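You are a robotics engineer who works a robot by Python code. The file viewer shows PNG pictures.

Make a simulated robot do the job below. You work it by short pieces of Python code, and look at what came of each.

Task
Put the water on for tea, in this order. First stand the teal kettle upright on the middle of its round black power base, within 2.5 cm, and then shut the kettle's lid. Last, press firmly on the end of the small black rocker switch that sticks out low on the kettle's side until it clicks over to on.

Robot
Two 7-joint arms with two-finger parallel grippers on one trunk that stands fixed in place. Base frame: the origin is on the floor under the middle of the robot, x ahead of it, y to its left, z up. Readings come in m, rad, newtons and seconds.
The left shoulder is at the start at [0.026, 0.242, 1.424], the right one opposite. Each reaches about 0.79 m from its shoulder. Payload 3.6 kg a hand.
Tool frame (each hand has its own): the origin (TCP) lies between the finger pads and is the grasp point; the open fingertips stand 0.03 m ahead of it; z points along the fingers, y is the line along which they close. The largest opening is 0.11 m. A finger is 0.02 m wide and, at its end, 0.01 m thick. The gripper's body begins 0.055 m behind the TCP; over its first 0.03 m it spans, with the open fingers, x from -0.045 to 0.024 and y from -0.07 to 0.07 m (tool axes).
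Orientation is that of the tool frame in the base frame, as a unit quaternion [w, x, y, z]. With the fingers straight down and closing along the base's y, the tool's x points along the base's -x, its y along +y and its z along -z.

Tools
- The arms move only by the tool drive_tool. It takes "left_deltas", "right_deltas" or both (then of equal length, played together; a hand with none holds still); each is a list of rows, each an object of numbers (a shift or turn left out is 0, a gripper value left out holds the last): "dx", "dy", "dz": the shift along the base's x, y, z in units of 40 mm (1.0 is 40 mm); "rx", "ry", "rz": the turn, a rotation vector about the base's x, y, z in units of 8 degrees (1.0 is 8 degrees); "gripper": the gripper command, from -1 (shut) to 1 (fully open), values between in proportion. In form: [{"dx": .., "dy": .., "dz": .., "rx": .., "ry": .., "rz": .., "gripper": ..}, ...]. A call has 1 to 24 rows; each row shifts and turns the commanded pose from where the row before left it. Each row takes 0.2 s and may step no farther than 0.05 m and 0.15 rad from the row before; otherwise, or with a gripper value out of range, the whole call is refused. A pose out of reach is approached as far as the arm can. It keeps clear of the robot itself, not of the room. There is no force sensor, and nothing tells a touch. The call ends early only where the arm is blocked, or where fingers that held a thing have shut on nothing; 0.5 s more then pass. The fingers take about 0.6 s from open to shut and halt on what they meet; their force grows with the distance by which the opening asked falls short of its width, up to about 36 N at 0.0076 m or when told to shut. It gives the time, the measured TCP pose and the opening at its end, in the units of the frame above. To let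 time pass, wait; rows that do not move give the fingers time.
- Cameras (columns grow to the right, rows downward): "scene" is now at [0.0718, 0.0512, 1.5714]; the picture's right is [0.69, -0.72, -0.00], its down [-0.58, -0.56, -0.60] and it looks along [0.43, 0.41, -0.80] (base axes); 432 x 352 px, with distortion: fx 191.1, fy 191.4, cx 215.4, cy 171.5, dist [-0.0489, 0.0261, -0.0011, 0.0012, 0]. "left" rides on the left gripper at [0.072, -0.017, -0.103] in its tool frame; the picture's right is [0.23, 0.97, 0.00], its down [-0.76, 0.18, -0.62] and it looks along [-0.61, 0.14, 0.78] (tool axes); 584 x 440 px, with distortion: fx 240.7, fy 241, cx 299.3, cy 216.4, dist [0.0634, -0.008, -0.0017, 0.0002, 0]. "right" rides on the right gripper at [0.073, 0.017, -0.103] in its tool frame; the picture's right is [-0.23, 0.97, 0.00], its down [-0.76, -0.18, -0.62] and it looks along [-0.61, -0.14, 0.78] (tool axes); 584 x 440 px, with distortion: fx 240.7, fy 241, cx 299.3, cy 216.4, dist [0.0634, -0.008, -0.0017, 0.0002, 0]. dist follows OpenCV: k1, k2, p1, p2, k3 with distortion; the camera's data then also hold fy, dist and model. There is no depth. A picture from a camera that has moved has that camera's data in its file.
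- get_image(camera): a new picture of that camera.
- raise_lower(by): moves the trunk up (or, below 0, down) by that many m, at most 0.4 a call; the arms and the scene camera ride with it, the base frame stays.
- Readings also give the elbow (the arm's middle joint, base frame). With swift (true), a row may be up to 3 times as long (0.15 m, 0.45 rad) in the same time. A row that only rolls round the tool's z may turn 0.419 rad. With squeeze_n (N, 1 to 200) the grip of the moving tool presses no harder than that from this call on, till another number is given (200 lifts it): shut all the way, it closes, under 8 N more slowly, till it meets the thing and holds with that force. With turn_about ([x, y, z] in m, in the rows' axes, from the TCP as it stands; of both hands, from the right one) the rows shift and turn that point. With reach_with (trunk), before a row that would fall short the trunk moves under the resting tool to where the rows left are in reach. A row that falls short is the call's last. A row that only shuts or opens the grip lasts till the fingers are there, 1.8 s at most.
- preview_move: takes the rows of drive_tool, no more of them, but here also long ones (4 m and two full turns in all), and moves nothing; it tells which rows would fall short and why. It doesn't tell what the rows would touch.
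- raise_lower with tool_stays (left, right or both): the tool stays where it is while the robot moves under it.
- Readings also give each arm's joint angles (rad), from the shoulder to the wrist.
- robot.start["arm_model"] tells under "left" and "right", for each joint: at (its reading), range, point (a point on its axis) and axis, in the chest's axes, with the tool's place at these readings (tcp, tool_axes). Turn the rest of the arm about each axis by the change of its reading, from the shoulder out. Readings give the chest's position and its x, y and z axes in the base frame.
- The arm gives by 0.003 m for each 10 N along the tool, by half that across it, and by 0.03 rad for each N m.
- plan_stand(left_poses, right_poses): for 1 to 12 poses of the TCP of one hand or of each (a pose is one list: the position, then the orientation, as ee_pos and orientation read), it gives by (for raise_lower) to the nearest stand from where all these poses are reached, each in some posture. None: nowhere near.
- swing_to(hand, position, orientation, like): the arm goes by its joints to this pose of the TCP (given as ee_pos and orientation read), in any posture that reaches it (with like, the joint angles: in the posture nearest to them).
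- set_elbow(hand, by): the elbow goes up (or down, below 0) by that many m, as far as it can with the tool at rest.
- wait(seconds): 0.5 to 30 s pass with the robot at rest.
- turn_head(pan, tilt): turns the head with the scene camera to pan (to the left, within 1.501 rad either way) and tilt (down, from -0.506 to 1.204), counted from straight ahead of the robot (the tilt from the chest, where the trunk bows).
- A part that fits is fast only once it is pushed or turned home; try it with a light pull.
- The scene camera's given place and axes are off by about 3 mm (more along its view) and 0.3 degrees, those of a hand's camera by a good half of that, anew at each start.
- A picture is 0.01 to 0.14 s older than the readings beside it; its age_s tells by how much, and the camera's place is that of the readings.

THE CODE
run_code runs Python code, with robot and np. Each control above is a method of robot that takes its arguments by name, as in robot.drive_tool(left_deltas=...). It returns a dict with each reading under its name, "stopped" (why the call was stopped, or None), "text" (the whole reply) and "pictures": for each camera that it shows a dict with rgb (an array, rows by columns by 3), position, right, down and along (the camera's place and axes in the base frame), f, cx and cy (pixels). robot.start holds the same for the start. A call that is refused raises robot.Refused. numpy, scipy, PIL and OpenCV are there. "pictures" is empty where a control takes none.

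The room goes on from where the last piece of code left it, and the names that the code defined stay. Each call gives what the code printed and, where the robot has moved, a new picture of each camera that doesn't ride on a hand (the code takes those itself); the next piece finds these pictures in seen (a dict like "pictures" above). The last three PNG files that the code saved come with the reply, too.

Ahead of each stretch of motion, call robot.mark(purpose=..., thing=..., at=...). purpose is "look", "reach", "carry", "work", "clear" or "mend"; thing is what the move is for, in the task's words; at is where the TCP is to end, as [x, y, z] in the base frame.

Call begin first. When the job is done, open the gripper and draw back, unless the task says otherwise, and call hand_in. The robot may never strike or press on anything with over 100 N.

Request:
begin()

```text
The code runs in /workdir/runs/start0.
clock: 0.0
left_ee_pos: [0.2804, 0.3845, 1.0227]
left_orientation: [-0.001, -0.001, 1.0, 0.0]
left_grip_width: 0.1098
left_joint angles: [-0.017, 0.007, 0.499, 2.058, 1.216, -2.749, 0.705]
left_elbow: [0.0389, 0.258, 1.1113]
right_ee_pos: [0.2838, 0.0144, 1.0593]
right_orientation: [0.0, 0.001, 1.0, -0.001]
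right_grip_width: 0.1102
right_joint angles: [0.766, 0.175, -1.344, 1.873, 1.623, -2.286, 2.334]
right_elbow: [0.2438, -0.2709, 1.2018]
trunk travel left (down, up): [-0.538, 0.226]
chest position: [0.007, 0.0017, 1.4241]
chest axes: [[0.9998, 0.0, -0.0178], [0.0, 1.0, -0.0001], [0.0178, 0.0001, 0.9998]]
head pan, tilt: [0.764, 0.934]
at 0 s; pictures: scene
```

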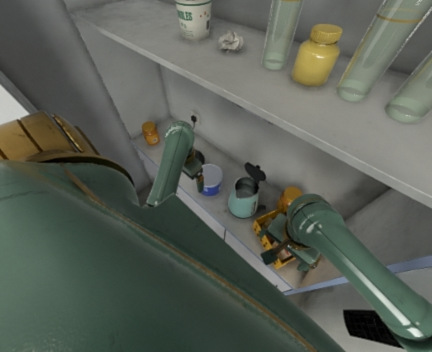

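```python
from PIL import Image
import cv2
print(robot.start.keys())
for k,v in robot.start.items():
    if k!='pictures': print(k,v)
def save(p,name,s=2,box=None):
    im=Image.fromarray(p['rgb'].astype(np.uint8))
    if box: im=im.crop(box)
    im=im.resize((int(im.width*s),int(im.height*s)),Image.LANCZOS); im.save(name+'.png')
P0={}
for c in ['scene','left','right']:
    r=robot.get_image(camera=c)
    P0[c]=r['pictures'][c]
    print(c,{k:v for k,v in P0[c].items() if k!='rgb'})
    save(P0[c],c+'0',3 if c=='scene' else 2)
```

```text
dict_keys(['stopped', 'text', 'clock', 'left_ee_pos', 'left_orientation', 'left_grip_width', 'left_joint angles', 'left_elbow', 'right_ee_pos', 'right_orientation', 'right_grip_width', 'right_joint angles', 'right_elbow', 'trunk travel left (down, up)', 'chest position', 'chest axes', 'head pan, tilt', 'pictures', 'arm_model'])
stopped None
text clock: 0.0
left_ee_pos: [0.2804, 0.3845, 1.0227]
left_orientation: [-0.001, -0.001, 1.0, 0.0]
left_grip_width: 0.1098
left_joint angles: [-0.017, 0.007, 0.499, 2.058, 1.216, -2.749, 0.705]
left_elbow: [0.0389, 0.258, 1.1113]
right_ee_pos: [0.2838, 0.0144, 1.0593]
right_orientation: [0.0, 0.001, 1.0, -0.001]
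right_grip_width: 0.1102
right_joint angles: [0.766, 0.175, -1.344, 1.873, 1.623, -2.286, 2.334]
right_elbow: [0.2438, -0.2709, 1.2018]
trunk travel left (down, up): [-0.538, 0.226]
chest position: [0.007, 0.0017, 1.4241]
chest axes: [[0.9998, 0.0, -0.0178], [0.0, 1.0, -0.0001], [0.0178, 0.0001, 0.9998]]
head pan, tilt: [0.764, 0.934]
clock 0.0
left_ee_pos [0.2804, 0.3845, 1.0227]
left_orientation [-0.001, -0.001, 1.0, 0.0]
left_grip_width 0.1098
left_joint angles [-0.017, 0.007, 0.499, 2.058, 1.216, -2.749, 0.705]
left_elbow [0.0389, 0.258, 1.1113]
right_ee_pos [0.2838, 0.0144, 1.0593]
right_orientation [0.0, 0.001, 1.0, -0.001]
right_grip_width 0.1102
right_joint angles [0.766, 0.175, -1.344, 1.873, 1.623, -2.286, 2.334]
right_elbow [0.2438, -0.2709, 1.2018]
trunk travel left (down, up) [-0.538, 0.226]
chest position [0.007, 0.0017, 1.4241]
chest axes [[0.9998, 0.0, -0.0178], [0.0, 1.0, -0.0001], [0.0178, 0.0001, 0.9998]]
head pan, tilt [0.764, 0.934]
arm_model {'left': {'at': [-0.01798, 0.00611, 0.49916, 2.05722, 1.21737, -2.74889, 0.70476], 'range': [[-1.15192, 2.96706], [-0.40143, 2.56563], [-2.56563, 2.56563], [0.03491, 2.51327], [-2.86234, 2.86234], [-2.86234, 2.86234], [-3.00197, 3.00197]], 'point': [[0.0196, 0.1735, 0.0003], [0.0196, 0.2416, 0.0003], [0.0179, 0.2421, -0.0933], [0.0397, 0.2575, -0.312], [0.1235, 0.3029, -0.2959], [0.2771, 0.3852, -0.2066], [0.278, 0.3852, -0.2616]], 'axis': [[0.0, -1.0, -0.0001], [0.9998, 0.0, -0.0178], [0.0178, -0.0063, 0.9998], [0.4785, -0.878, -0.014], [-0.7844, -0.4202, -0.4562], [-0.5695, -0.6596, 0.4904], [-0.0174, 0.0001, 0.9999]], 'slides': [False, False, False, False, False, False, False], 'tcp': [0.2804, 0.3851, -0.3966], 'tool_axes': [[-0.9999, -0.0001, -0.0174], [-0.0001, 1.0, -0.0001], [0.0174, -0.0001, -0.9999]]}, 'right':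 {'at': [0.76568, 0.17453, -1.34425, 1.87256, 1.62316, -2.28621, 2.33281], 'range': [[-1.15192, 2.96706], [-0.40143, 2.56563], [-2.56563, 2.56563], [0.03491, 2.51327], [-2.86234, 2.86234], [-2.86234, 2.86234], [-3.00197, 3.00197]], 'point': [[0.0196, -0.1738, 0.0002], [0.0196, -0.2419, 0.0002], [0.0835, -0.2581, -0.0662], [0.2408, -0.268, -0.2202], [0.2681, -0.1753, -0.2173], [0.2805, 0.0142, -0.1696], [0.2816, 0.0142, -0.2246]], 'axis': [[0.0, -1.0, -0.0001], [-0.7207, 0.0001, -0.6932], [0.6827, -0.1735, -0.7098], [0.6753, -0.2213, 0.7036], [0.0637, 0.9679, 0.2433], [0.6367, 0.5974, -0.4875], [0.0197, 0.0004, -0.9998]], 'slides': [False, False, False, False, False, False, False], 'tcp': [0.2843, 0.0143, -0.3596], 'tool_axes': [[-0.9998, 0.0008, -0.0197], [0.0008, 1.0, 0.0004], [0.0197, 0.0004, -0.9998]]}}
scene {'position': array([0.0718, 0.0512, 1.5714]), 'right': array([ 6.917e-01, -7.222e-01, -1.000e-04]), 'down': array([-0.5805, -0.5558, -0.5951]), 'along': array([ 0.4297,  0.4116, -0.8037]), 'f': 191.1, 'cx': 215.4, 'cy': 171.5, 'fy': 191.4, 'dist': array([-0.0489,  0.0261, -0.0011,  0.0012,  0.    ]), 'model': 'radial', 'age_s': 0.025}
left {'position': array([0.2076, 0.3679, 1.1255]), 'right': array([-2.268e-01,  9.739e-01, -7.000e-04]), 'down': array([0.7624, 0.178 , 0.6221]), 'along': array([ 0.6061,  0.1406, -0.7829]), 'f': 240.7, 'cx': 299.3, 'cy': 216.4, 'fy': 241.0, 'dist': array([ 0.0634, -0.008 , -0.0017,  0.0002,  0.    ]), 'model': 'radial', 'age_s': 0.026}
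right {'position': array([0.2133, 0.0312, 1.1616]), 'right': array([0.2292, 0.9734, 0.0011]), 'down': array([ 0.7608, -0.1798,  0.6236]), 'along': array([ 0.6072, -0.1421, -0.7817]), 'f': 240.7, 'cx': 299.3, 'cy': 216.4, 'fy': 241.0, 'dist': array([ 0.0634, -0.008 , -0.0017,  0.0002,  0.    ]), 'model': 'radial', 'age_s': 0.019}
at 0 s; pictures: scene0.png, left0.png, right0.png
```

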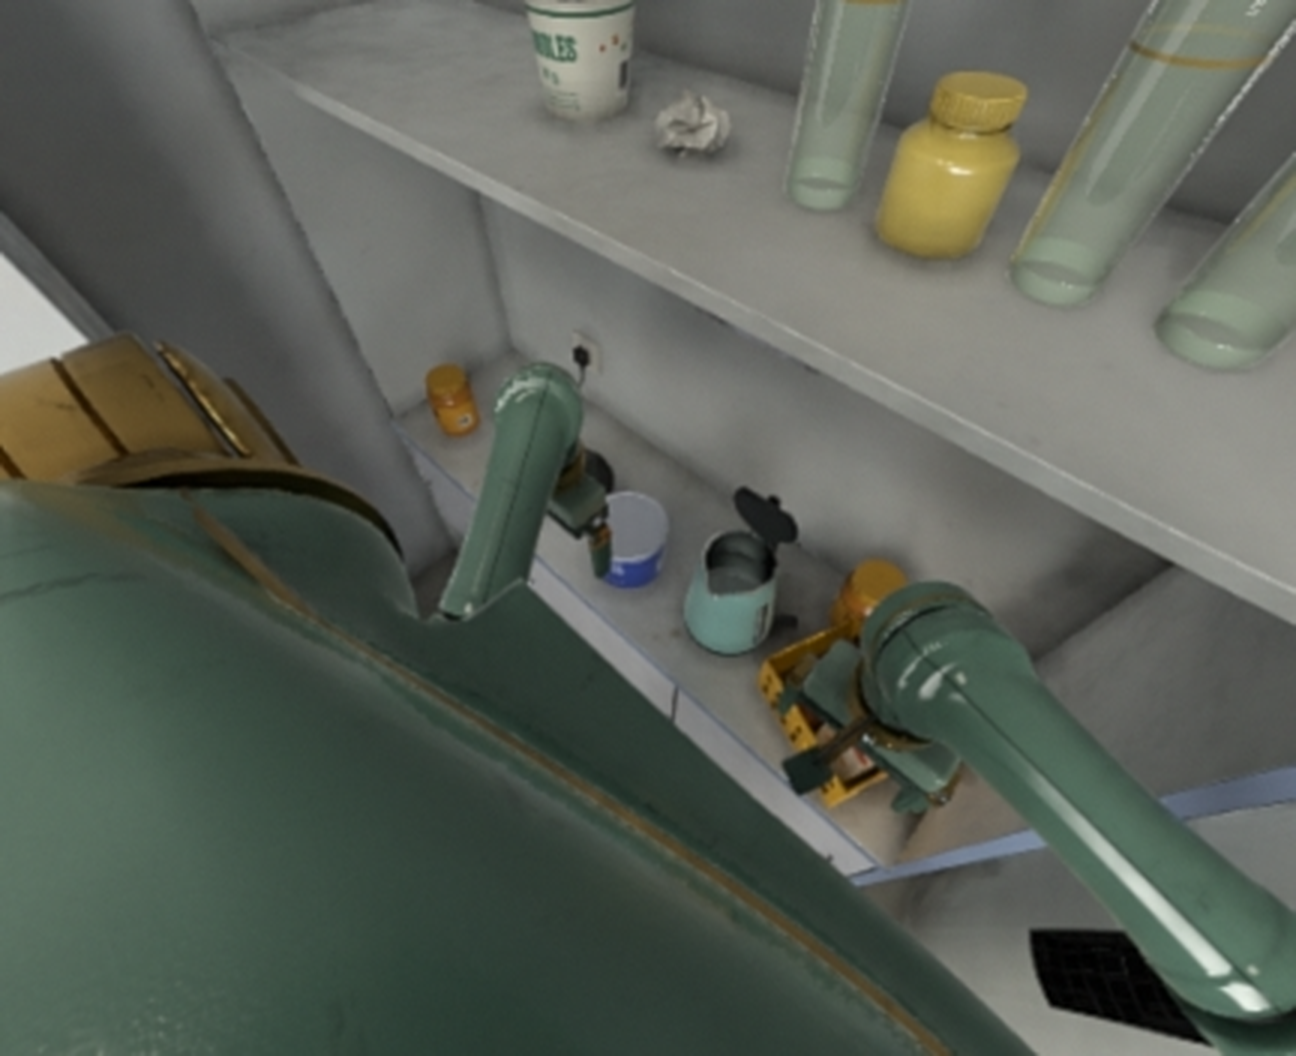

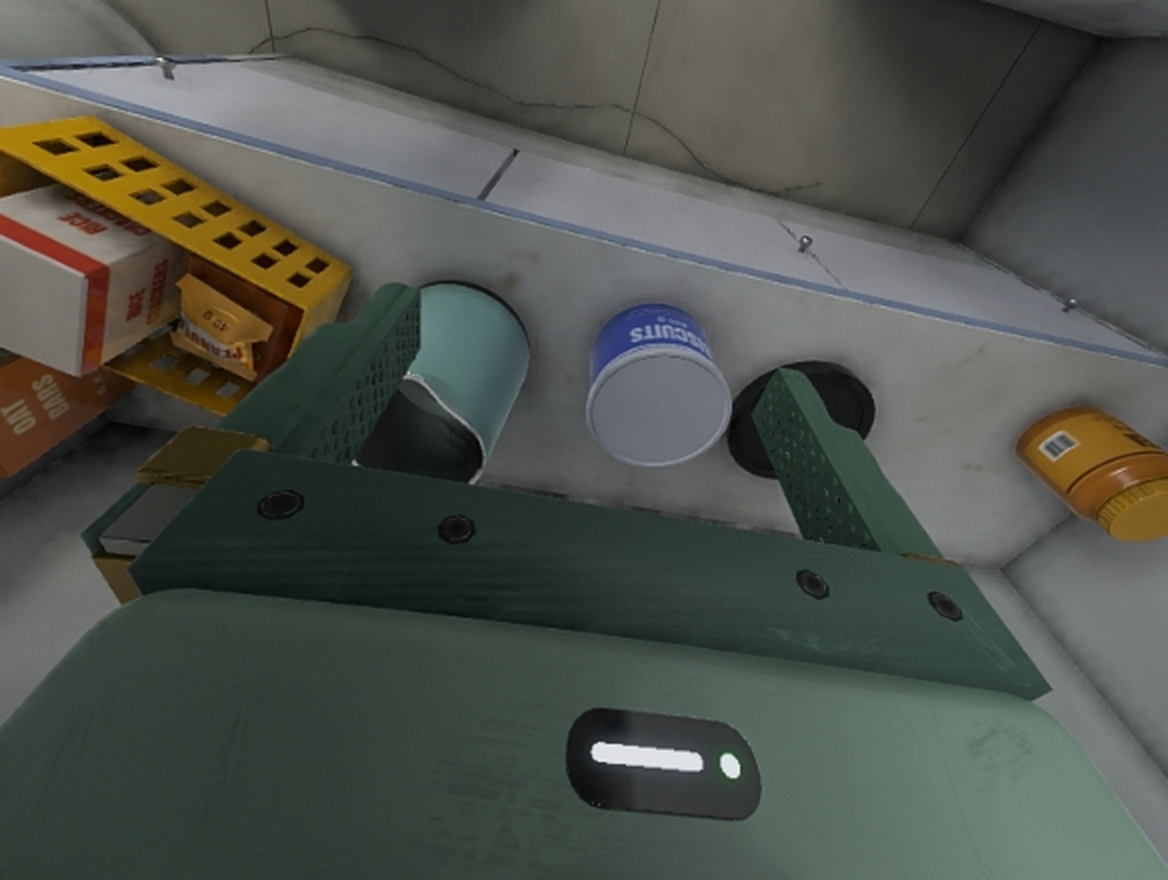

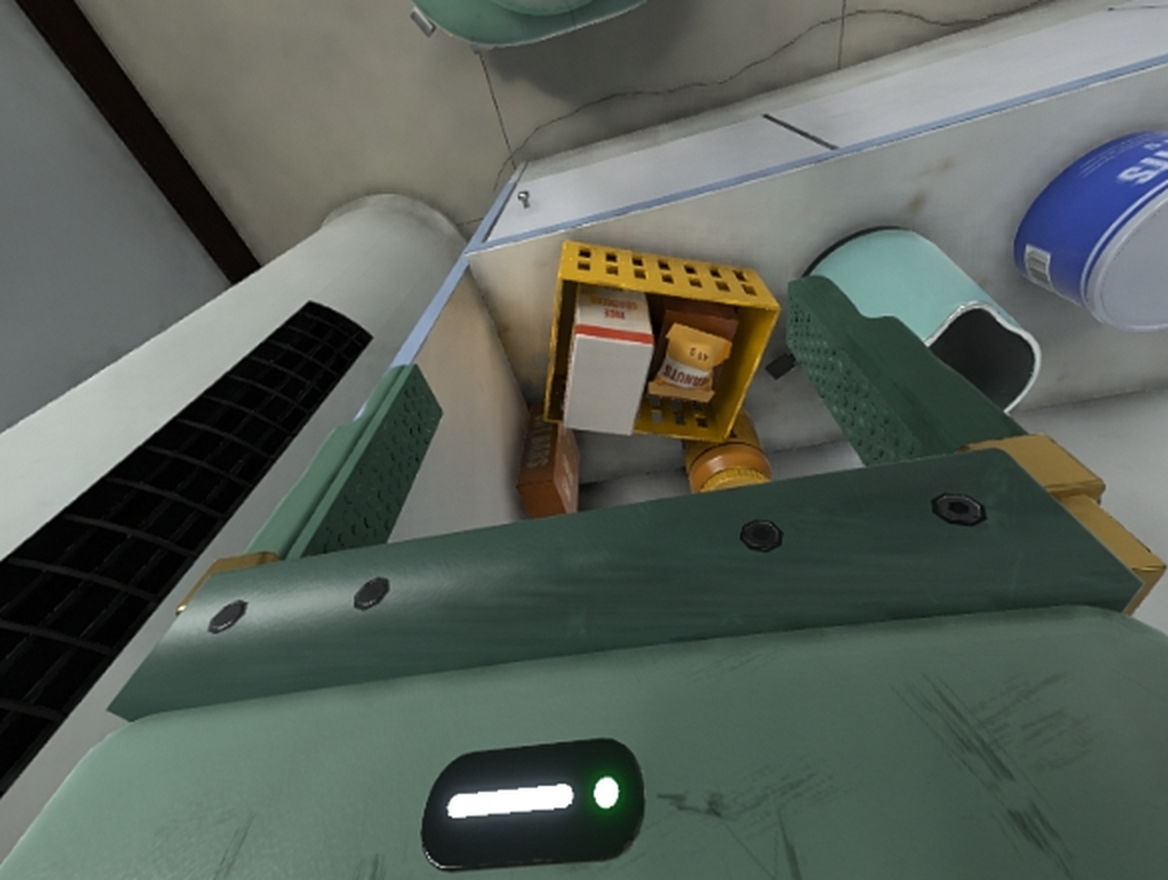

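```python
def avgpic(c,n=6):
    ps=[robot.get_image(camera=c)['pictures'][c] for i in range(n)]
    p=dict(ps[-1]); p['rgb']=np.mean([q['rgb'].astype(float) for q in ps],0); return p
from PIL import ImageDraw
def crop(p,name,box,s,gam=1.0,grid=10,marks=None):
    a=np.clip(255*(p['rgb']/255.)**gam,0,255).astype(np.uint8)
    im=Image.fromarray(a).crop(box); im=im.resize((int(im.width*s),int(im.height*s)),Image.BICUBIC)
    d=ImageDraw.Draw(im)
    if grid:
        for x in range((box[0]//grid+1)*grid,box[2],grid):
            X=(x-box[0]+.5)*s; d.line([X,0,X,8],fill='yellow'); d.text((X-8,9),str(x),fill='yellow')
        for y in range((box[1]//grid+1)*grid,box[3],grid):
            Y=(y-box[1]+.5)*s; d.line([0,Y,8,Y],fill='yellow'); d.text((10,Y-5),str(y),fill='yellow')
        for x in range((box[0]//grid+1)*grid,box[2],grid):
            for y in range((box[1]//grid+1)*grid,box[3],grid):
                X=(x-box[0]+.5)*s;Y=(y-box[1]+.5)*s; d.ellipse([X-1,Y-1,X+1,Y+1],fill='yellow')
    if marks is not None:
        for pts,col in marks:
            for u,v in proj(p,np.array(pts)):
                X=(u-box[0]+.5)*s;Y=(v-box[1]+.5)*s
                if abs(X)<5000 and abs(Y)<5000: d.ellipse([X-1.5,Y-1.5,X+1.5,Y+1.5],fill=col)
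    im.save(name+'.png')
def K(p): return np.array([[p['f'],0,p['cx']],[0,p['fy'],p['cy']],[0,0,1.]])
def Rm(p): return np.array([p['right'],p['down'],p['along']])
def ray(p,u,v):
    x=cv2.undistortPoints(np.array([[[u,v]]],float),K(p),np.array(p['dist']))[0,0]
    d=Rm(p).T@np.array([x[0],x[1],1]); return d/np.linalg.norm(d)
def proj(p,X):
    X=np.atleast_2d(X); c=(X-p['position'])@Rm(p).T
    uv=cv2.projectPoints(c.astype(float),np.zeros(3),np.zeros(3),K(p),np.array(p['dist']))[0][:,0]
    uv[c[:,2]<0.01]=1e5
    return uv
def onz(p,u,v,z):
    d=ray(p,u,v); return p['position']+d*(z-p['position'][2])/d[2]
def tri(*obs):
    A=np.zeros((3,3));b=np.zeros(3)
    for p,u,v in obs:
        d=ray(p,u,v);M=np.eye(3)-np.outer(d,d);A+=M;b+=M@p['position']
    X=np.linalg.solve(A,b)
    return X,[np.round(proj(p,X)[0]-[u,v],1) for p,u,v in obs]
np.set_printoptions(precision=4,suppress=True)
S0,L0,R0=[avgpic(c) for c in ['scene','left','right']]
crop(S0,'a',(180,135,310,245),9,0.7)
crop(L0,'b',(160,120,450,280),4.5,0.7)
crop(R0,'c',(370,50,584,240),5.5,0.7)
```

```text
at 0 s; pictures: a.png, b.png, c.png
```

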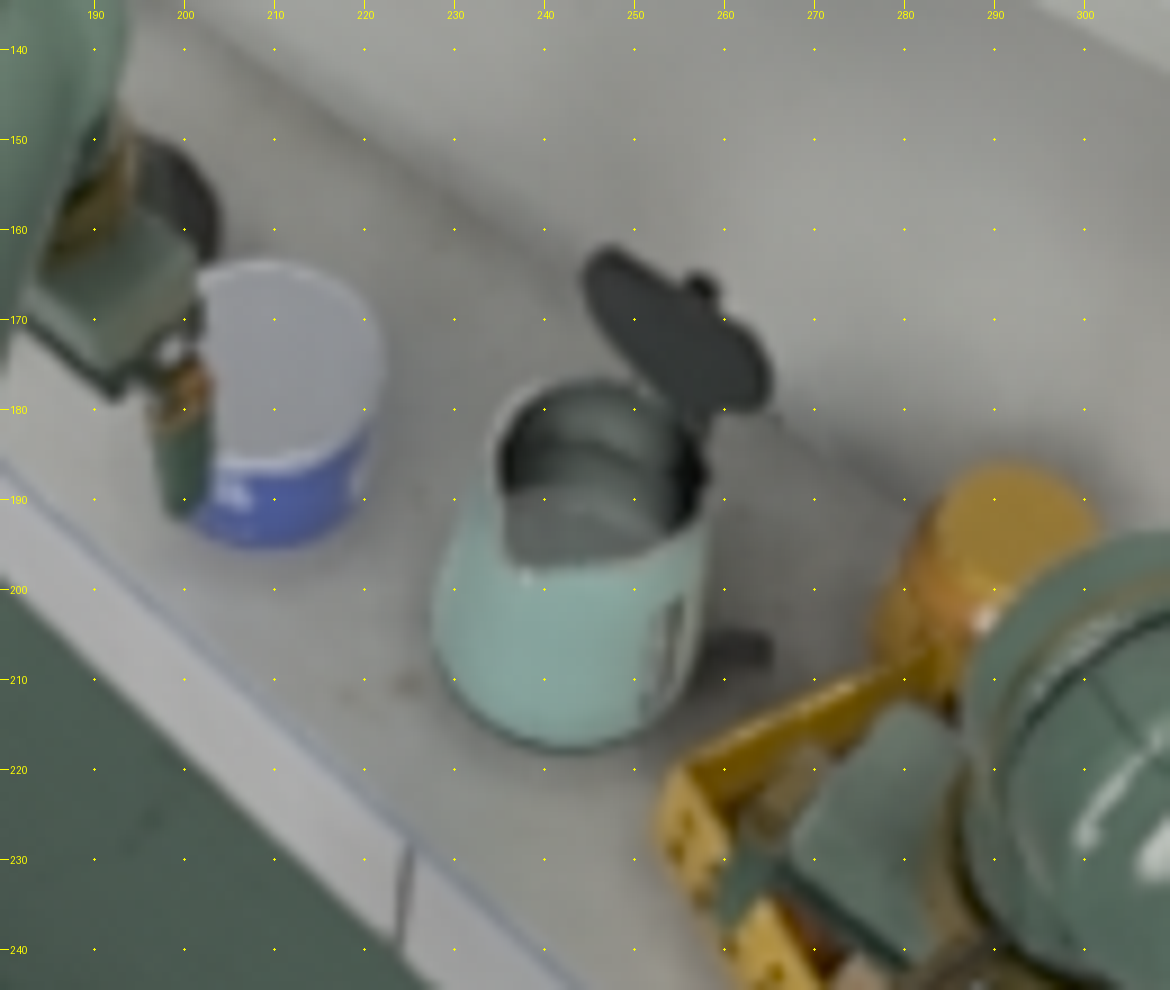

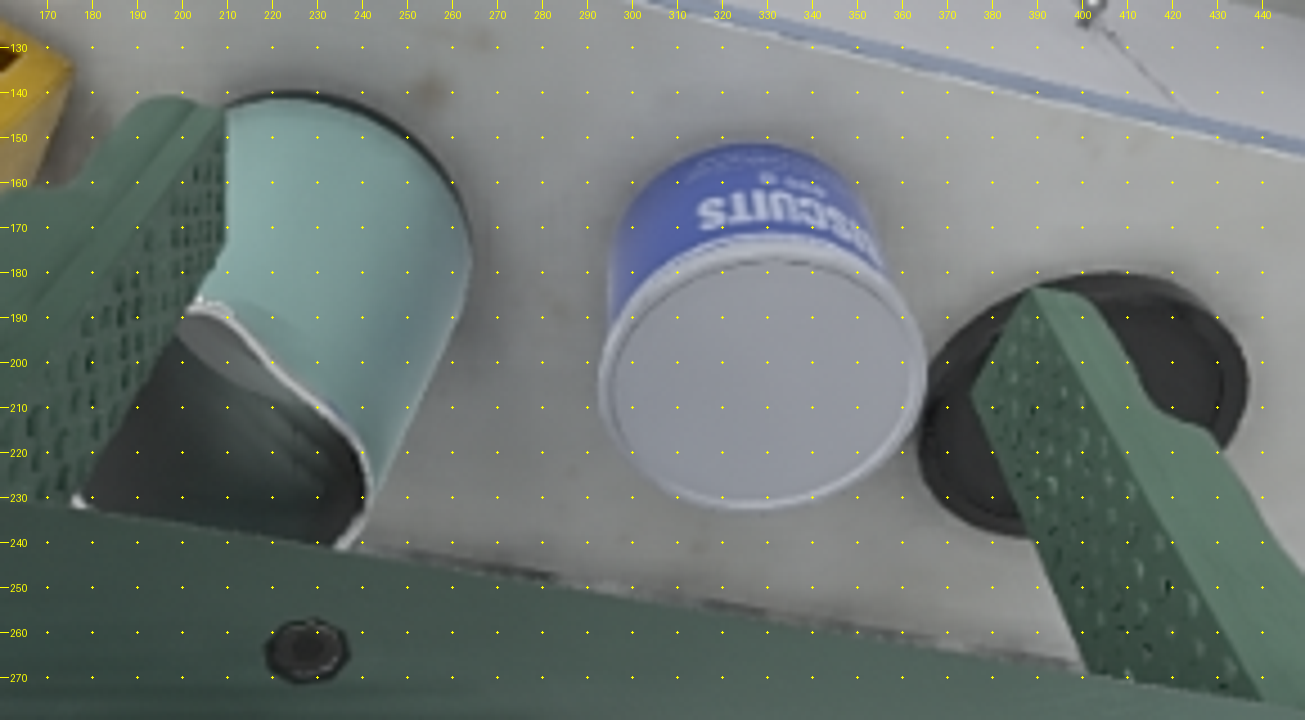

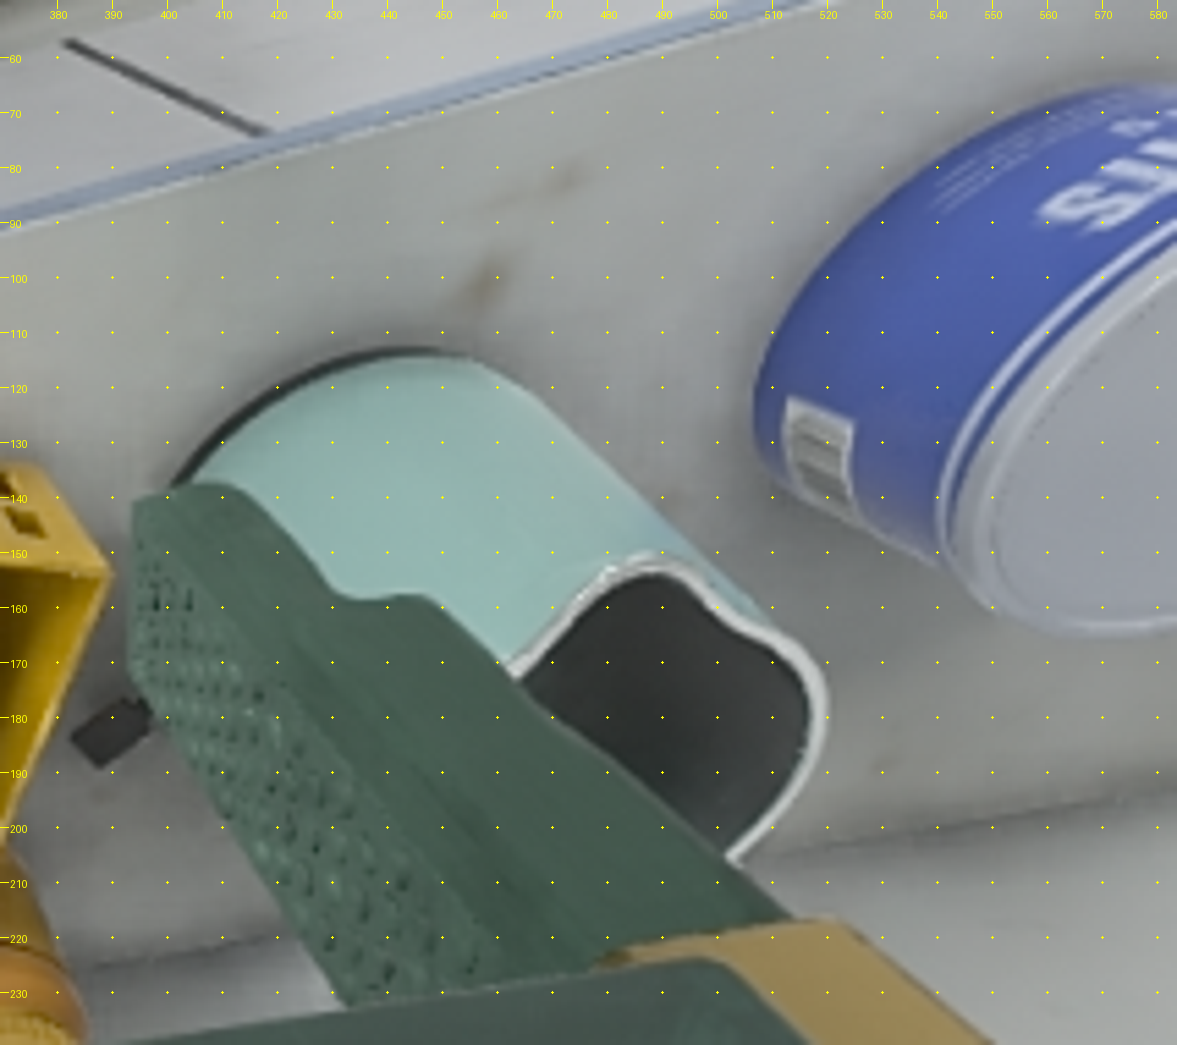

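```python
print('stain',tri((L0,255,140),(R0,458,101.5),(S0,225,210.5)))
print('spout',tri((L0,205,187),(R0,487,151.5),(S0,237,198)))
print('doorgap',tri((L0,240.5,99),(R0,417.5,74),(S0,225,228.5)))
print('switch',tri((R0,385,186.5),(S0,265,207)))
print('basket corner',tri((L0,175.5,134),(R0,389.5,153),(S0,254,220)))
crop(L0,'a',(0,0,584,300),2.2,0.7,20)
crop(S0,'b',(60,0,432,310),3.3,0.7,20)
crop(R0,'c',(200,60,450,280),4.5,0.7,20)
```

```text
stain (array([0.4242, 0.32  , 0.6131]), [array([0.2, 1.3]), array([0.5, 1.4]), array([-0.4,  1. ])])
spout (array([0.4366, 0.2709, 0.8042]), [array([-0.1,  1.8]), array([-1.5,  1.6]), array([-0.9,  0.6])])
doorgap (array([0.3743, 0.2698, 0.5278]), [array([0.1, 1.4]), array([1.3, 1.5]), array([-0.3,  1.3])])
switch (array([0.6103, 0.18  , 0.5893]), [array([-0.1,  0.1]), array([-0.,  0.])])
basket corner (array([0.4594, 0.1695, 0.6595]), [array([-1.7, 15.3]), array([-1.1, -7.3]), array([-1.9,  2.1])])
at 0 s; pictures: a.png, b.png, c.png
```

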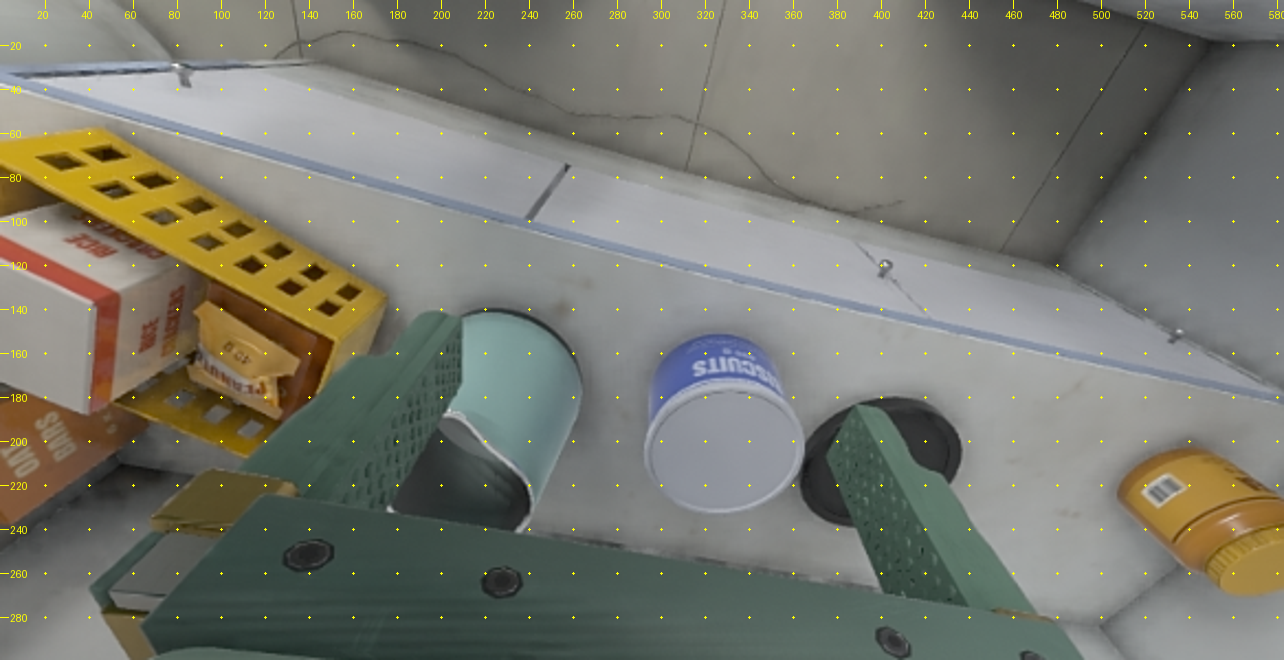

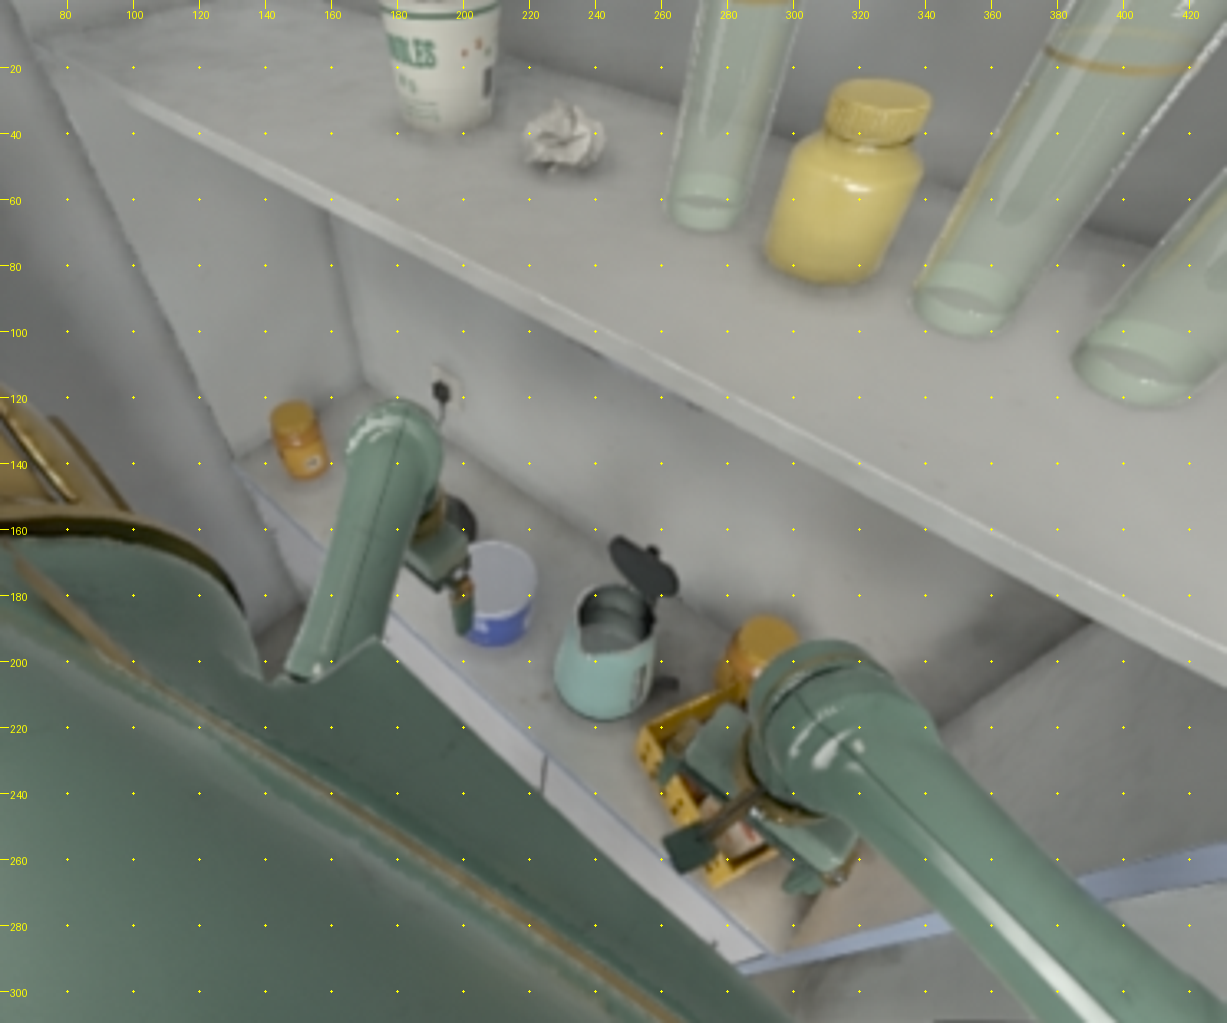

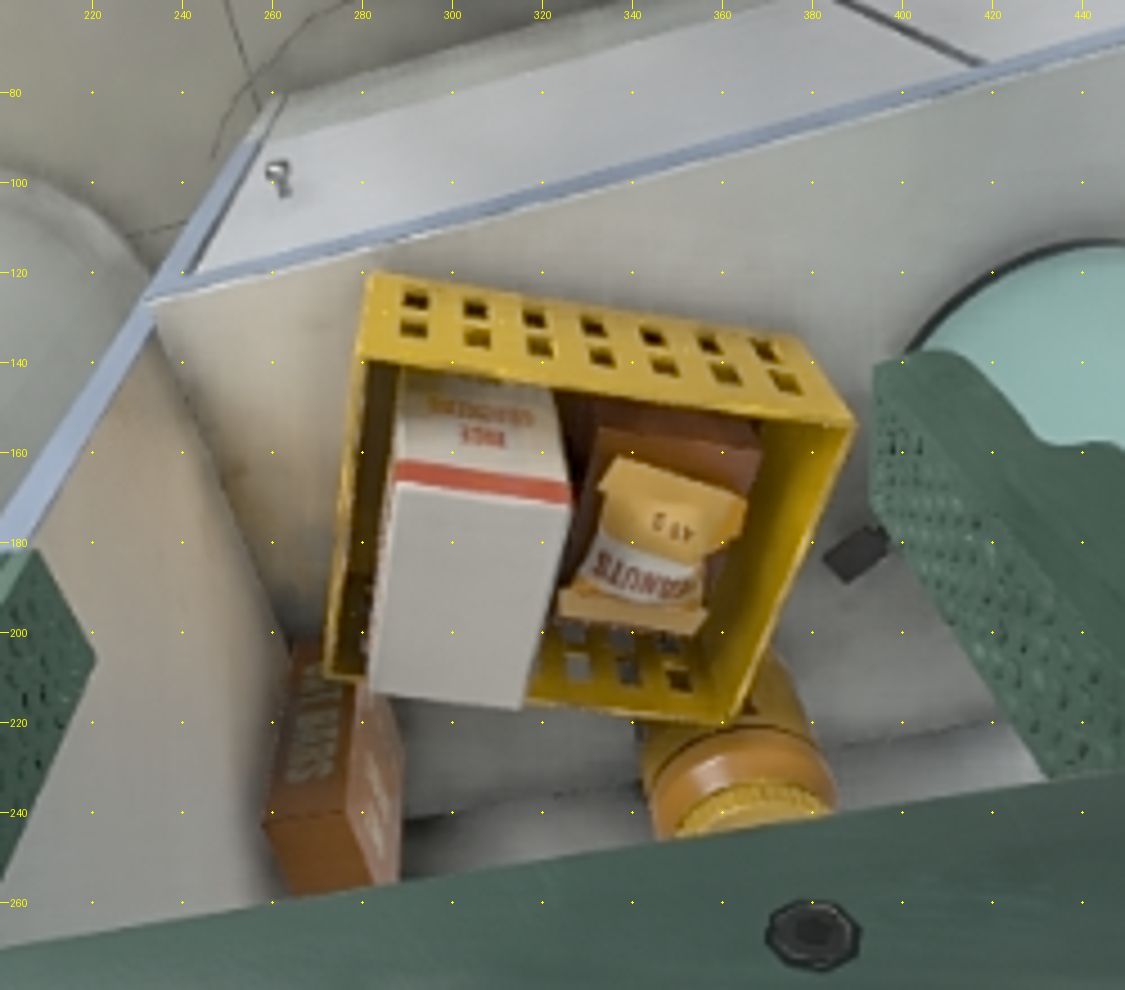

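```python
print('stain',tri((L0,255,140),(R0,458,101.5)))
print('stain2',tri((L0,266.5,128.5),(R0,472.5,82)))
print('spout',tri((L0,205,187),(R0,487,151.5)))
print('basket bottom corner',tri((L0,175.5,134),(R0,377,134.5)))
print('basket bottom corner2',tri((L0,46,58),(R0,282,120)))
print('basket top corner',tri((R0,389.5,153),(S0,254,220)))
print('basket top corner',tri((L0,152,157),(R0,389.5,153)))
for z in [0.58,0.6,0.62]:
    print(z)
    print(' front edge',[onz(L0,u,v,z) for u,v in [(20,42.5),(240,103.5),(440,152.5),(580,182)]],[onz(R0,u,v,z) for u,v in [(234,127),(440,72)]],[onz(S0,u,v,z) for u,v in [(225,228.5),(180,185.5),(130,138),(293,289)]])
    print(' back edge',[onz(L0,u,v,z) for u,v in [(280,247.5),(380,263),(501,283)]],[onz(R0,u,v,z) for u,v in [(420,220),(560,196)]],[onz(S0,u,v,z) for u,v in [(210,144),(240,165),(170,117)]])
    print(' base',[onz(L0,u,v,z) for u,v in [(437,204),(364,219),(405,180),(388,238.5)]])
for u,v in [(100,31),(200,79),(300,127),(420,190)]:
    d=ray(S0,u,v)
    print([S0['position']+d*(x-S0['position'][0])/d[0] for x in (0.35,0.37,0.4)])
```

```text
stain (array([0.4217, 0.3191, 0.6119]), [array([ 0. , -0.1]), array([0. , 0.1])])
stain2 (array([0.3919, 0.3398, 0.6109]), [array([ 0. , -0.2]), array([0. , 0.2])])
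spout (array([0.4331, 0.2713, 0.8053]), [array([-0. ,  0.4]), array([-0.1, -0.3])])
basket bottom corner (array([0.4482, 0.157 , 0.6145]), [array([0. , 0.1]), array([-0. , -0.1])])
basket bottom corner2 (array([ 0.3697, -0.0444,  0.607 ]), [array([0. , 0.1]), array([-0. , -0.1])])
basket top corner (array([0.466 , 0.1664, 0.6795]), [array([ 0. , -0.1]), array([ 0., -0.])])
basket top corner (array([0.4495, 0.1564, 0.717 ]), [array([ 0. , -1.5]), array([0.3, 1.4])])
0.58
 front edge [array([ 0.3641, -0.0985,  0.58  ]), array([0.3661, 0.2776, 0.58  ]), array([0.3694, 0.7436, 0.58  ]), array([0.3698, 1.1128, 0.58  ])] [array([ 0.3675, -0.1628,  0.58  ]), array([0.3656, 0.2906, 0.58  ])] [array([0.3654, 0.2621, 0.58  ]), array([0.3744, 0.642 , 0.58  ]), array([0.3835, 1.2381, 0.58  ]), array([ 0.3682, -0.1472,  0.58  ])]
 back edge [array([0.7686, 0.4343, 0.58  ]), array([0.7641, 0.7776, 0.58  ]), array([0.7613, 1.2265, 0.58  ])] [array([0.7649, 0.2844, 0.58  ]), array([0.7618, 0.6397, 0.58  ])] [array([0.7532, 0.7579, 0.58  ]), array([0.7532, 0.4782, 0.58  ]), array([0.7457, 1.2153, 0.58  ])]
 base [array([0.5029, 0.8221, 0.58  ]), array([0.5967, 0.6512, 0.58  ]), array([0.4534, 0.7018, 0.58  ]), array([0.6527, 0.7528, 0.58  ])]
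0.6
 front edge [array([ 0.3584, -0.0814,  0.6   ]), array([0.3603, 0.2809, 0.6   ]), array([0.3635, 0.7299, 0.6   ]), array([0.3639, 1.0855, 0.6   ])] [array([ 0.3622, -0.1561,  0.6   ]), array([0.3604, 0.2817, 0.6   ])] [array([0.3595, 0.2578, 0.6   ]), array([0.3683, 0.6301, 0.6   ]), array([0.3772, 1.2141, 0.6   ]), array([ 0.3622, -0.1432,  0.6   ])]
 back edge [array([0.748 , 0.4319, 0.6   ]), array([0.7437, 0.7626, 0.6   ]), array([0.741, 1.195, 0.6  ])] [array([0.7459, 0.2757, 0.6   ]), array([0.7429, 0.6188, 0.6   ])] [array([0.7394, 0.7437, 0.6   ]), array([0.7394, 0.4696, 0.6   ]), array([0.7321, 1.1918, 0.6   ])]
 base [array([0.4921, 0.8054, 0.6   ]), array([0.5824, 0.6408, 0.6   ]), array([0.4444, 0.6896, 0.6   ]), array([0.6364, 0.7387, 0.6   ])]
0.62
 front edge [array([ 0.3526, -0.0643,  0.62  ]), array([0.3545, 0.2842, 0.62  ]), array([0.3575, 0.7161, 0.62  ]), array([0.3579, 1.0582, 0.62  ])] [array([ 0.3569, -0.1495,  0.62  ]), array([0.3551, 0.2728, 0.62  ])] [array([0.3535, 0.2536, 0.62  ]), array([0.3622, 0.6182, 0.62  ]), array([0.3709, 1.1902, 0.62  ]), array([ 0.3563, -0.1392,  0.62  ])]
 back edge [array([0.7275, 0.4294, 0.62  ]), array([0.7233, 0.7475, 0.62  ]), array([0.7207, 1.1635, 0.62  ])] [array([0.727, 0.267, 0.62 ]), array([0.724 , 0.5979, 0.62  ])] [array([0.7257, 0.7294, 0.62  ]), array([0.7257, 0.461 , 0.62  ]), array([0.7185, 1.1683, 0.62  ])]
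 base [array([0.4812, 0.7888, 0.62  ]), array([0.5681, 0.6304, 0.62  ]), array([0.4353, 0.6773, 0.62  ]), array([0.6201, 0.7246, 0.62  ])]
[array([0.35  , 0.8634, 1.3439]), array([0.37  , 0.9218, 1.3276]), array([0.4   , 1.0094, 1.303 ])]
[array([0.35  , 0.3656, 1.3537]), array([0.37  , 0.3882, 1.3381]), array([0.4   , 0.4221, 1.3146])]
[array([0.35  , 0.121 , 1.3601]), array([0.37  , 0.126 , 1.3449]), array([0.4   , 0.1335, 1.3221])]
[array([ 0.35  , -0.0553,  1.358 ]), array([ 0.37  , -0.063 ,  1.3427]), array([ 0.4   , -0.0744,  1.3197])]
at 0 s; pictures: none, as the robot has not moved
```

```python
from scipy.optimize import least_squares
def circ(c,r,z,n=60):
    t=np.linspace(0,2*np.pi,n,endpoint=False); return np.c_[c[0]+r*np.cos(t),c[1]+r*np.sin(t),np.full(n,z)]
def fitcirc(obs,x0,z=None):
    def res(x):
        zz=x[3] if z is None else z
        return [np.linalg.norm(onz(p,u,v,zz)[:2]-x[:2])-x[2] for p,pts in obs for u,v in pts]
    s=least_squares(res,x0); return s.x,np.round(s.fun*1000,1)
rimL=[(234,213),(240,221),(241.5,230),(239,237),(236,240.5),(177,231)]
rimR=[(512,166),(517,172),(518.5,180),(516,190),(510,199),(503,205.5),(463,171.5)]
rimS=[(234.3,185),(236,180.5),(240,177.5),(245,176.5),(250,177.3),(258.5,188),(256.5,193),(251,196.5)]
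print('rim',fitcirc([(L0,rimL),(R0,rimR),(S0,rimS)],[.5,.27,.05,.8]))
print('rim',fitcirc([(L0,rimL),(R0,rimR)],[.5,.27,.05,.8]))
footL=[(210,142),(225,139.3),(240,143),(252,151),(260,161)]
footR=[(400.5,138),(410,127),(420,120),(432,114.5),(445,112.5)]
footS=[(230,210),(235,216),(243,218.3),(250,216),(255,211)]
print('foot',fitcirc([(L0,footL),(R0,footR),(S0,footS)],[.5,.27,.05],0.612))
print('foot',fitcirc([(L0,footL),(R0,footR)],[.5,.27,.05,.612]))
baseL=[(437,204),(434,194),(425,185),(405,180),(380,190),(370,199),(364,219),(370,231),(388,238.5),(433,217)]
for z in (.61,.62,.63): print('base',fitcirc([(L0,baseL)],[.5,.7,.05],z))
tinL=[(293,205),(300,222),(326,232.5),(350,224),(365,203),(355,180),(330,173),(305,181)]
tinS=[(222.5,176),(219,167),(209,163.3),(218,183.5),(209,187)]
tinR=[(542,150),(550,161),(570,165.5),(560,117),(580,98)]
print('tin',fitcirc([(L0,tinL),(R0,tinR),(S0,tinS)],[.5,.5,.05,.7]))
crop(S0,'a',(220,150,280,225),14,0.5,10)
```

```text
rim (array([0.5156, 0.2764, 0.0577, 0.8047]), array([ 0.7,  0.6, -1.2, -3.3, -4.5, -0.3,  1.8,  0.4, -0.6, -0.6, -0.3,
       -0.4,  5.1, -1.8,  0.7,  2.4,  3.2,  3.6,  0.8, -2.1, -4.2]))
rim (array([0.5112, 0.2747, 0.0578, 0.806 ]), array([-0.3,  0.8,  0.3, -0.8, -1.5, -1.3, -0.5, -1. , -0.9,  0.3,  1.5,
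        1.9,  1.5]))
foot (array([0.5115, 0.2738, 0.0748]), array([ 4. ,  3.1,  2. ,  1. ,  0.9,  1.7,  1.4,  1. ,  2. ,  2.9, -7.1,
       -6. , -4.8, -4.3,  2.3]))
foot (array([0.5098, 0.2726, 0.0784, 0.6197]), array([-0.1,  0.5,  0.5, -0. , -0.1,  0.2, -0. , -0.7, -0.2, -0.1]))
base (array([0.5325, 0.7161, 0.0941]), array([-1. , -2.9, -1.3,  4.2,  0.8,  0.1, -2.9, -1.2,  2.9,  1.4]))
base (array([0.5262, 0.7093, 0.0923]), array([-0.9, -2.8, -1.3,  4.1,  0.8,  0.1, -2.9, -1.2,  2.8,  1.3]))
base (array([0.5199, 0.7026, 0.0904]), array([-0.9, -2.7, -1.3,  4. ,  0.7,  0.1, -2.8, -1.2,  2.8,  1.3]))
tin (array([0.4829, 0.4961, 0.0759, 0.7184]), array([ 0. , -1.7, -2.9, -7.4, -2.9,  0.9,  2.3,  4. ,  1.3, -1.7, -1.1,
       -1.5,  0.4, -0.2,  5.9,  9.3, -3. , -1.7]))
at 0 s; pictures: a.png
```

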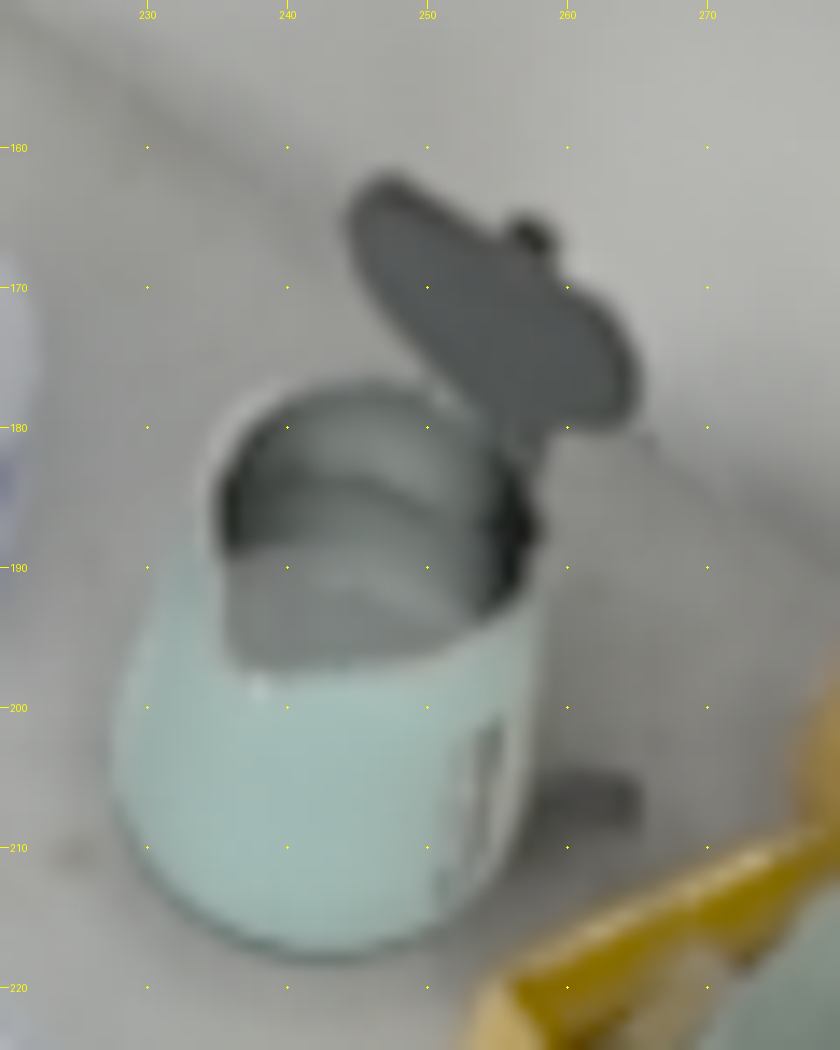

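```python
from scipy.spatial.transform import Rotation as Ro, Slerp
def q2R(q): return Ro.from_quat([q[1],q[2],q[3],q[0]])
def R2q(R): q=R.as_quat(); return [float(q[3]),float(q[0]),float(q[1]),float(q[2])]
DOWN=q2R([0,0,1,0])
def ori(yaw=0,pitch=0,roll=0):
    # pitch: fingers lean forward (+x) ; roll: fingers lean to +y ; then yaw
    return Ro.from_euler('z',yaw,degrees=True)*Ro.from_euler('x',roll,degrees=True)*Ro.from_euler('y',-pitch,degrees=True)*DOWN
def pose(p,R): return [float(a) for a in p]+R2q(R)
r=robot.plan_stand(left_poses=[pose([.511,.216,.78],ori())]); print(r)
for z in (0.5,0.65,0.8,1.0,1.2):
    out=[]
    for x in (.55,.6,.62,.65,.7,.75,.8):
        r=robot.plan_stand(left_poses=[pose([x,.242,z],ori())]); out.append(r.get('by'))
    print(z,out)
```

```text
{'stopped': None, 'text': 'by: -0.3', 'by': -0.3, 'pictures': {}}
0.5 [-0.5, -0.5, -0.5, -0.5, -0.5, None, None]
0.65 [-0.4, -0.5, -0.5, -0.5, -0.5, -0.5, None]
0.8 [-0.3, -0.4, -0.4, -0.5, -0.5, -0.5, None]
1.0 [-0.3, -0.4, -0.4, -0.4, None, None, None]
1.2 [-0.1, -0.1, None, None, None, None, None]
at 0 s; pictures: scene
```

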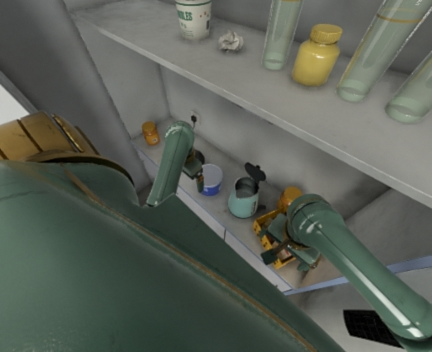

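```python
KC=np.array([.511,.274]); BC=np.array([.521,.703])
def ps(*a): 
    return robot.plan_stand(left_poses=[pose(p,R) for p,R in a]).get('by')
for z in (0.66,0.8):
  print('z',z)
  for y in (.6,.65,.7,.75,.8):
    print(y,[ps(([x,y,z],ori())) for x in (.4,.45,.5,.55,.6,.65)])
def rows_to(p0,R0_,p1,R1,g=None):
    d=(np.array(p1)-p0)/.04; rv=np.degrees((R1*R0_.inv()).as_rotvec())/8
    r=dict(dx=d[0],dy=d[1],dz=d[2],rx=rv[0],ry=rv[1],rz=rv[2]); r={k:float(v) for k,v in r.items()}
    if g is not None: r['gripper']=g
    return r
p0=np.array(robot.start['left_ee_pos'])
print(robot.preview_move(left_deltas=[rows_to(p0,DOWN,[.6,.62,.7],DOWN)]))
```

```text
z 0.66
0.6 [-0.4, -0.5, -0.5, -0.5, -0.5, None]
0.65 [-0.5, -0.5, -0.5, -0.5, None, None]
0.7 [-0.5, -0.5, -0.5, None, None, None]
0.75 [-0.5, None, None, None, None, None]
0.8 [None, None, None, None, None, None]
z 0.8
0.6 [-0.4, -0.4, -0.5, -0.5, -0.5, None]
0.65 [-0.4, -0.5, -0.5, -0.5, None, None]
0.7 [-0.5, -0.5, -0.5, None, None, None]
0.75 [-0.5, None, None, None, None, None]
0.8 [None, None, None, None, None, None]
{'stopped': None, 'text': 'left hand would fall short: row 1 (row 1: the arm is stretched; short by 0.269 m and 0.0 rad; the last pose is in reach with the trunk moved by -0.45 m; with reach_with the robot looks for a place from which the rows are in reach)', 'left hand would fall short': 'row 1 (row 1: the arm is stretched; short by 0.269 m and 0.0 rad; the last pose is in reach with the trunk moved by -0.45 m; with reach_with the robot looks for a place from which the rows are in reach)', 'pictures': {}}
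at 0 s; pictures: scene
```

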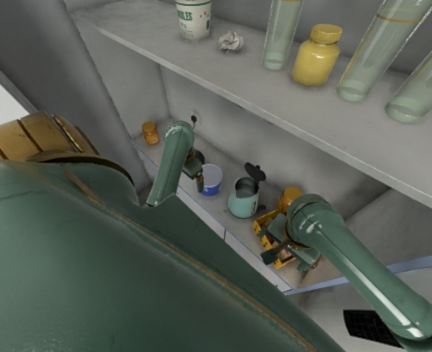

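```python
def onax(p,u,v,ax,val):
    d=ray(p,u,v); return p['position']+d*(val-p['position'][ax])/d[ax]
print('shelf back edge',[onax(S0,u,v,0,.733) for u,v in [(225,23),(260,32),(345,55),(410,73)]])
print('shelf left end',[onax(S0,u,v,1,1.18) for u,v in [(98,28),(99,31),(72,15),(100,75),(130,138)]])
crop(S0,'a',(50,0,250,120),6,1.0,10)
crop(S0,'b',(200,0,432,220),5,1.0,20)
```

```text
shelf back edge [array([0.733 , 0.6344, 1.3324]), array([0.733 , 0.4726, 1.3373]), array([0.733 , 0.1854, 1.3445]), array([0.733 , 0.0309, 1.3457])]
shelf left end [array([0.4551, 1.18  , 1.2676]), array([0.454 , 1.18  , 1.2562]), array([0.3741, 1.18  , 1.328 ]), array([0.3689, 1.18  , 1.0802]), array([0.3682, 1.18  , 0.6285])]
at 0 s; pictures: a.png, b.png
```

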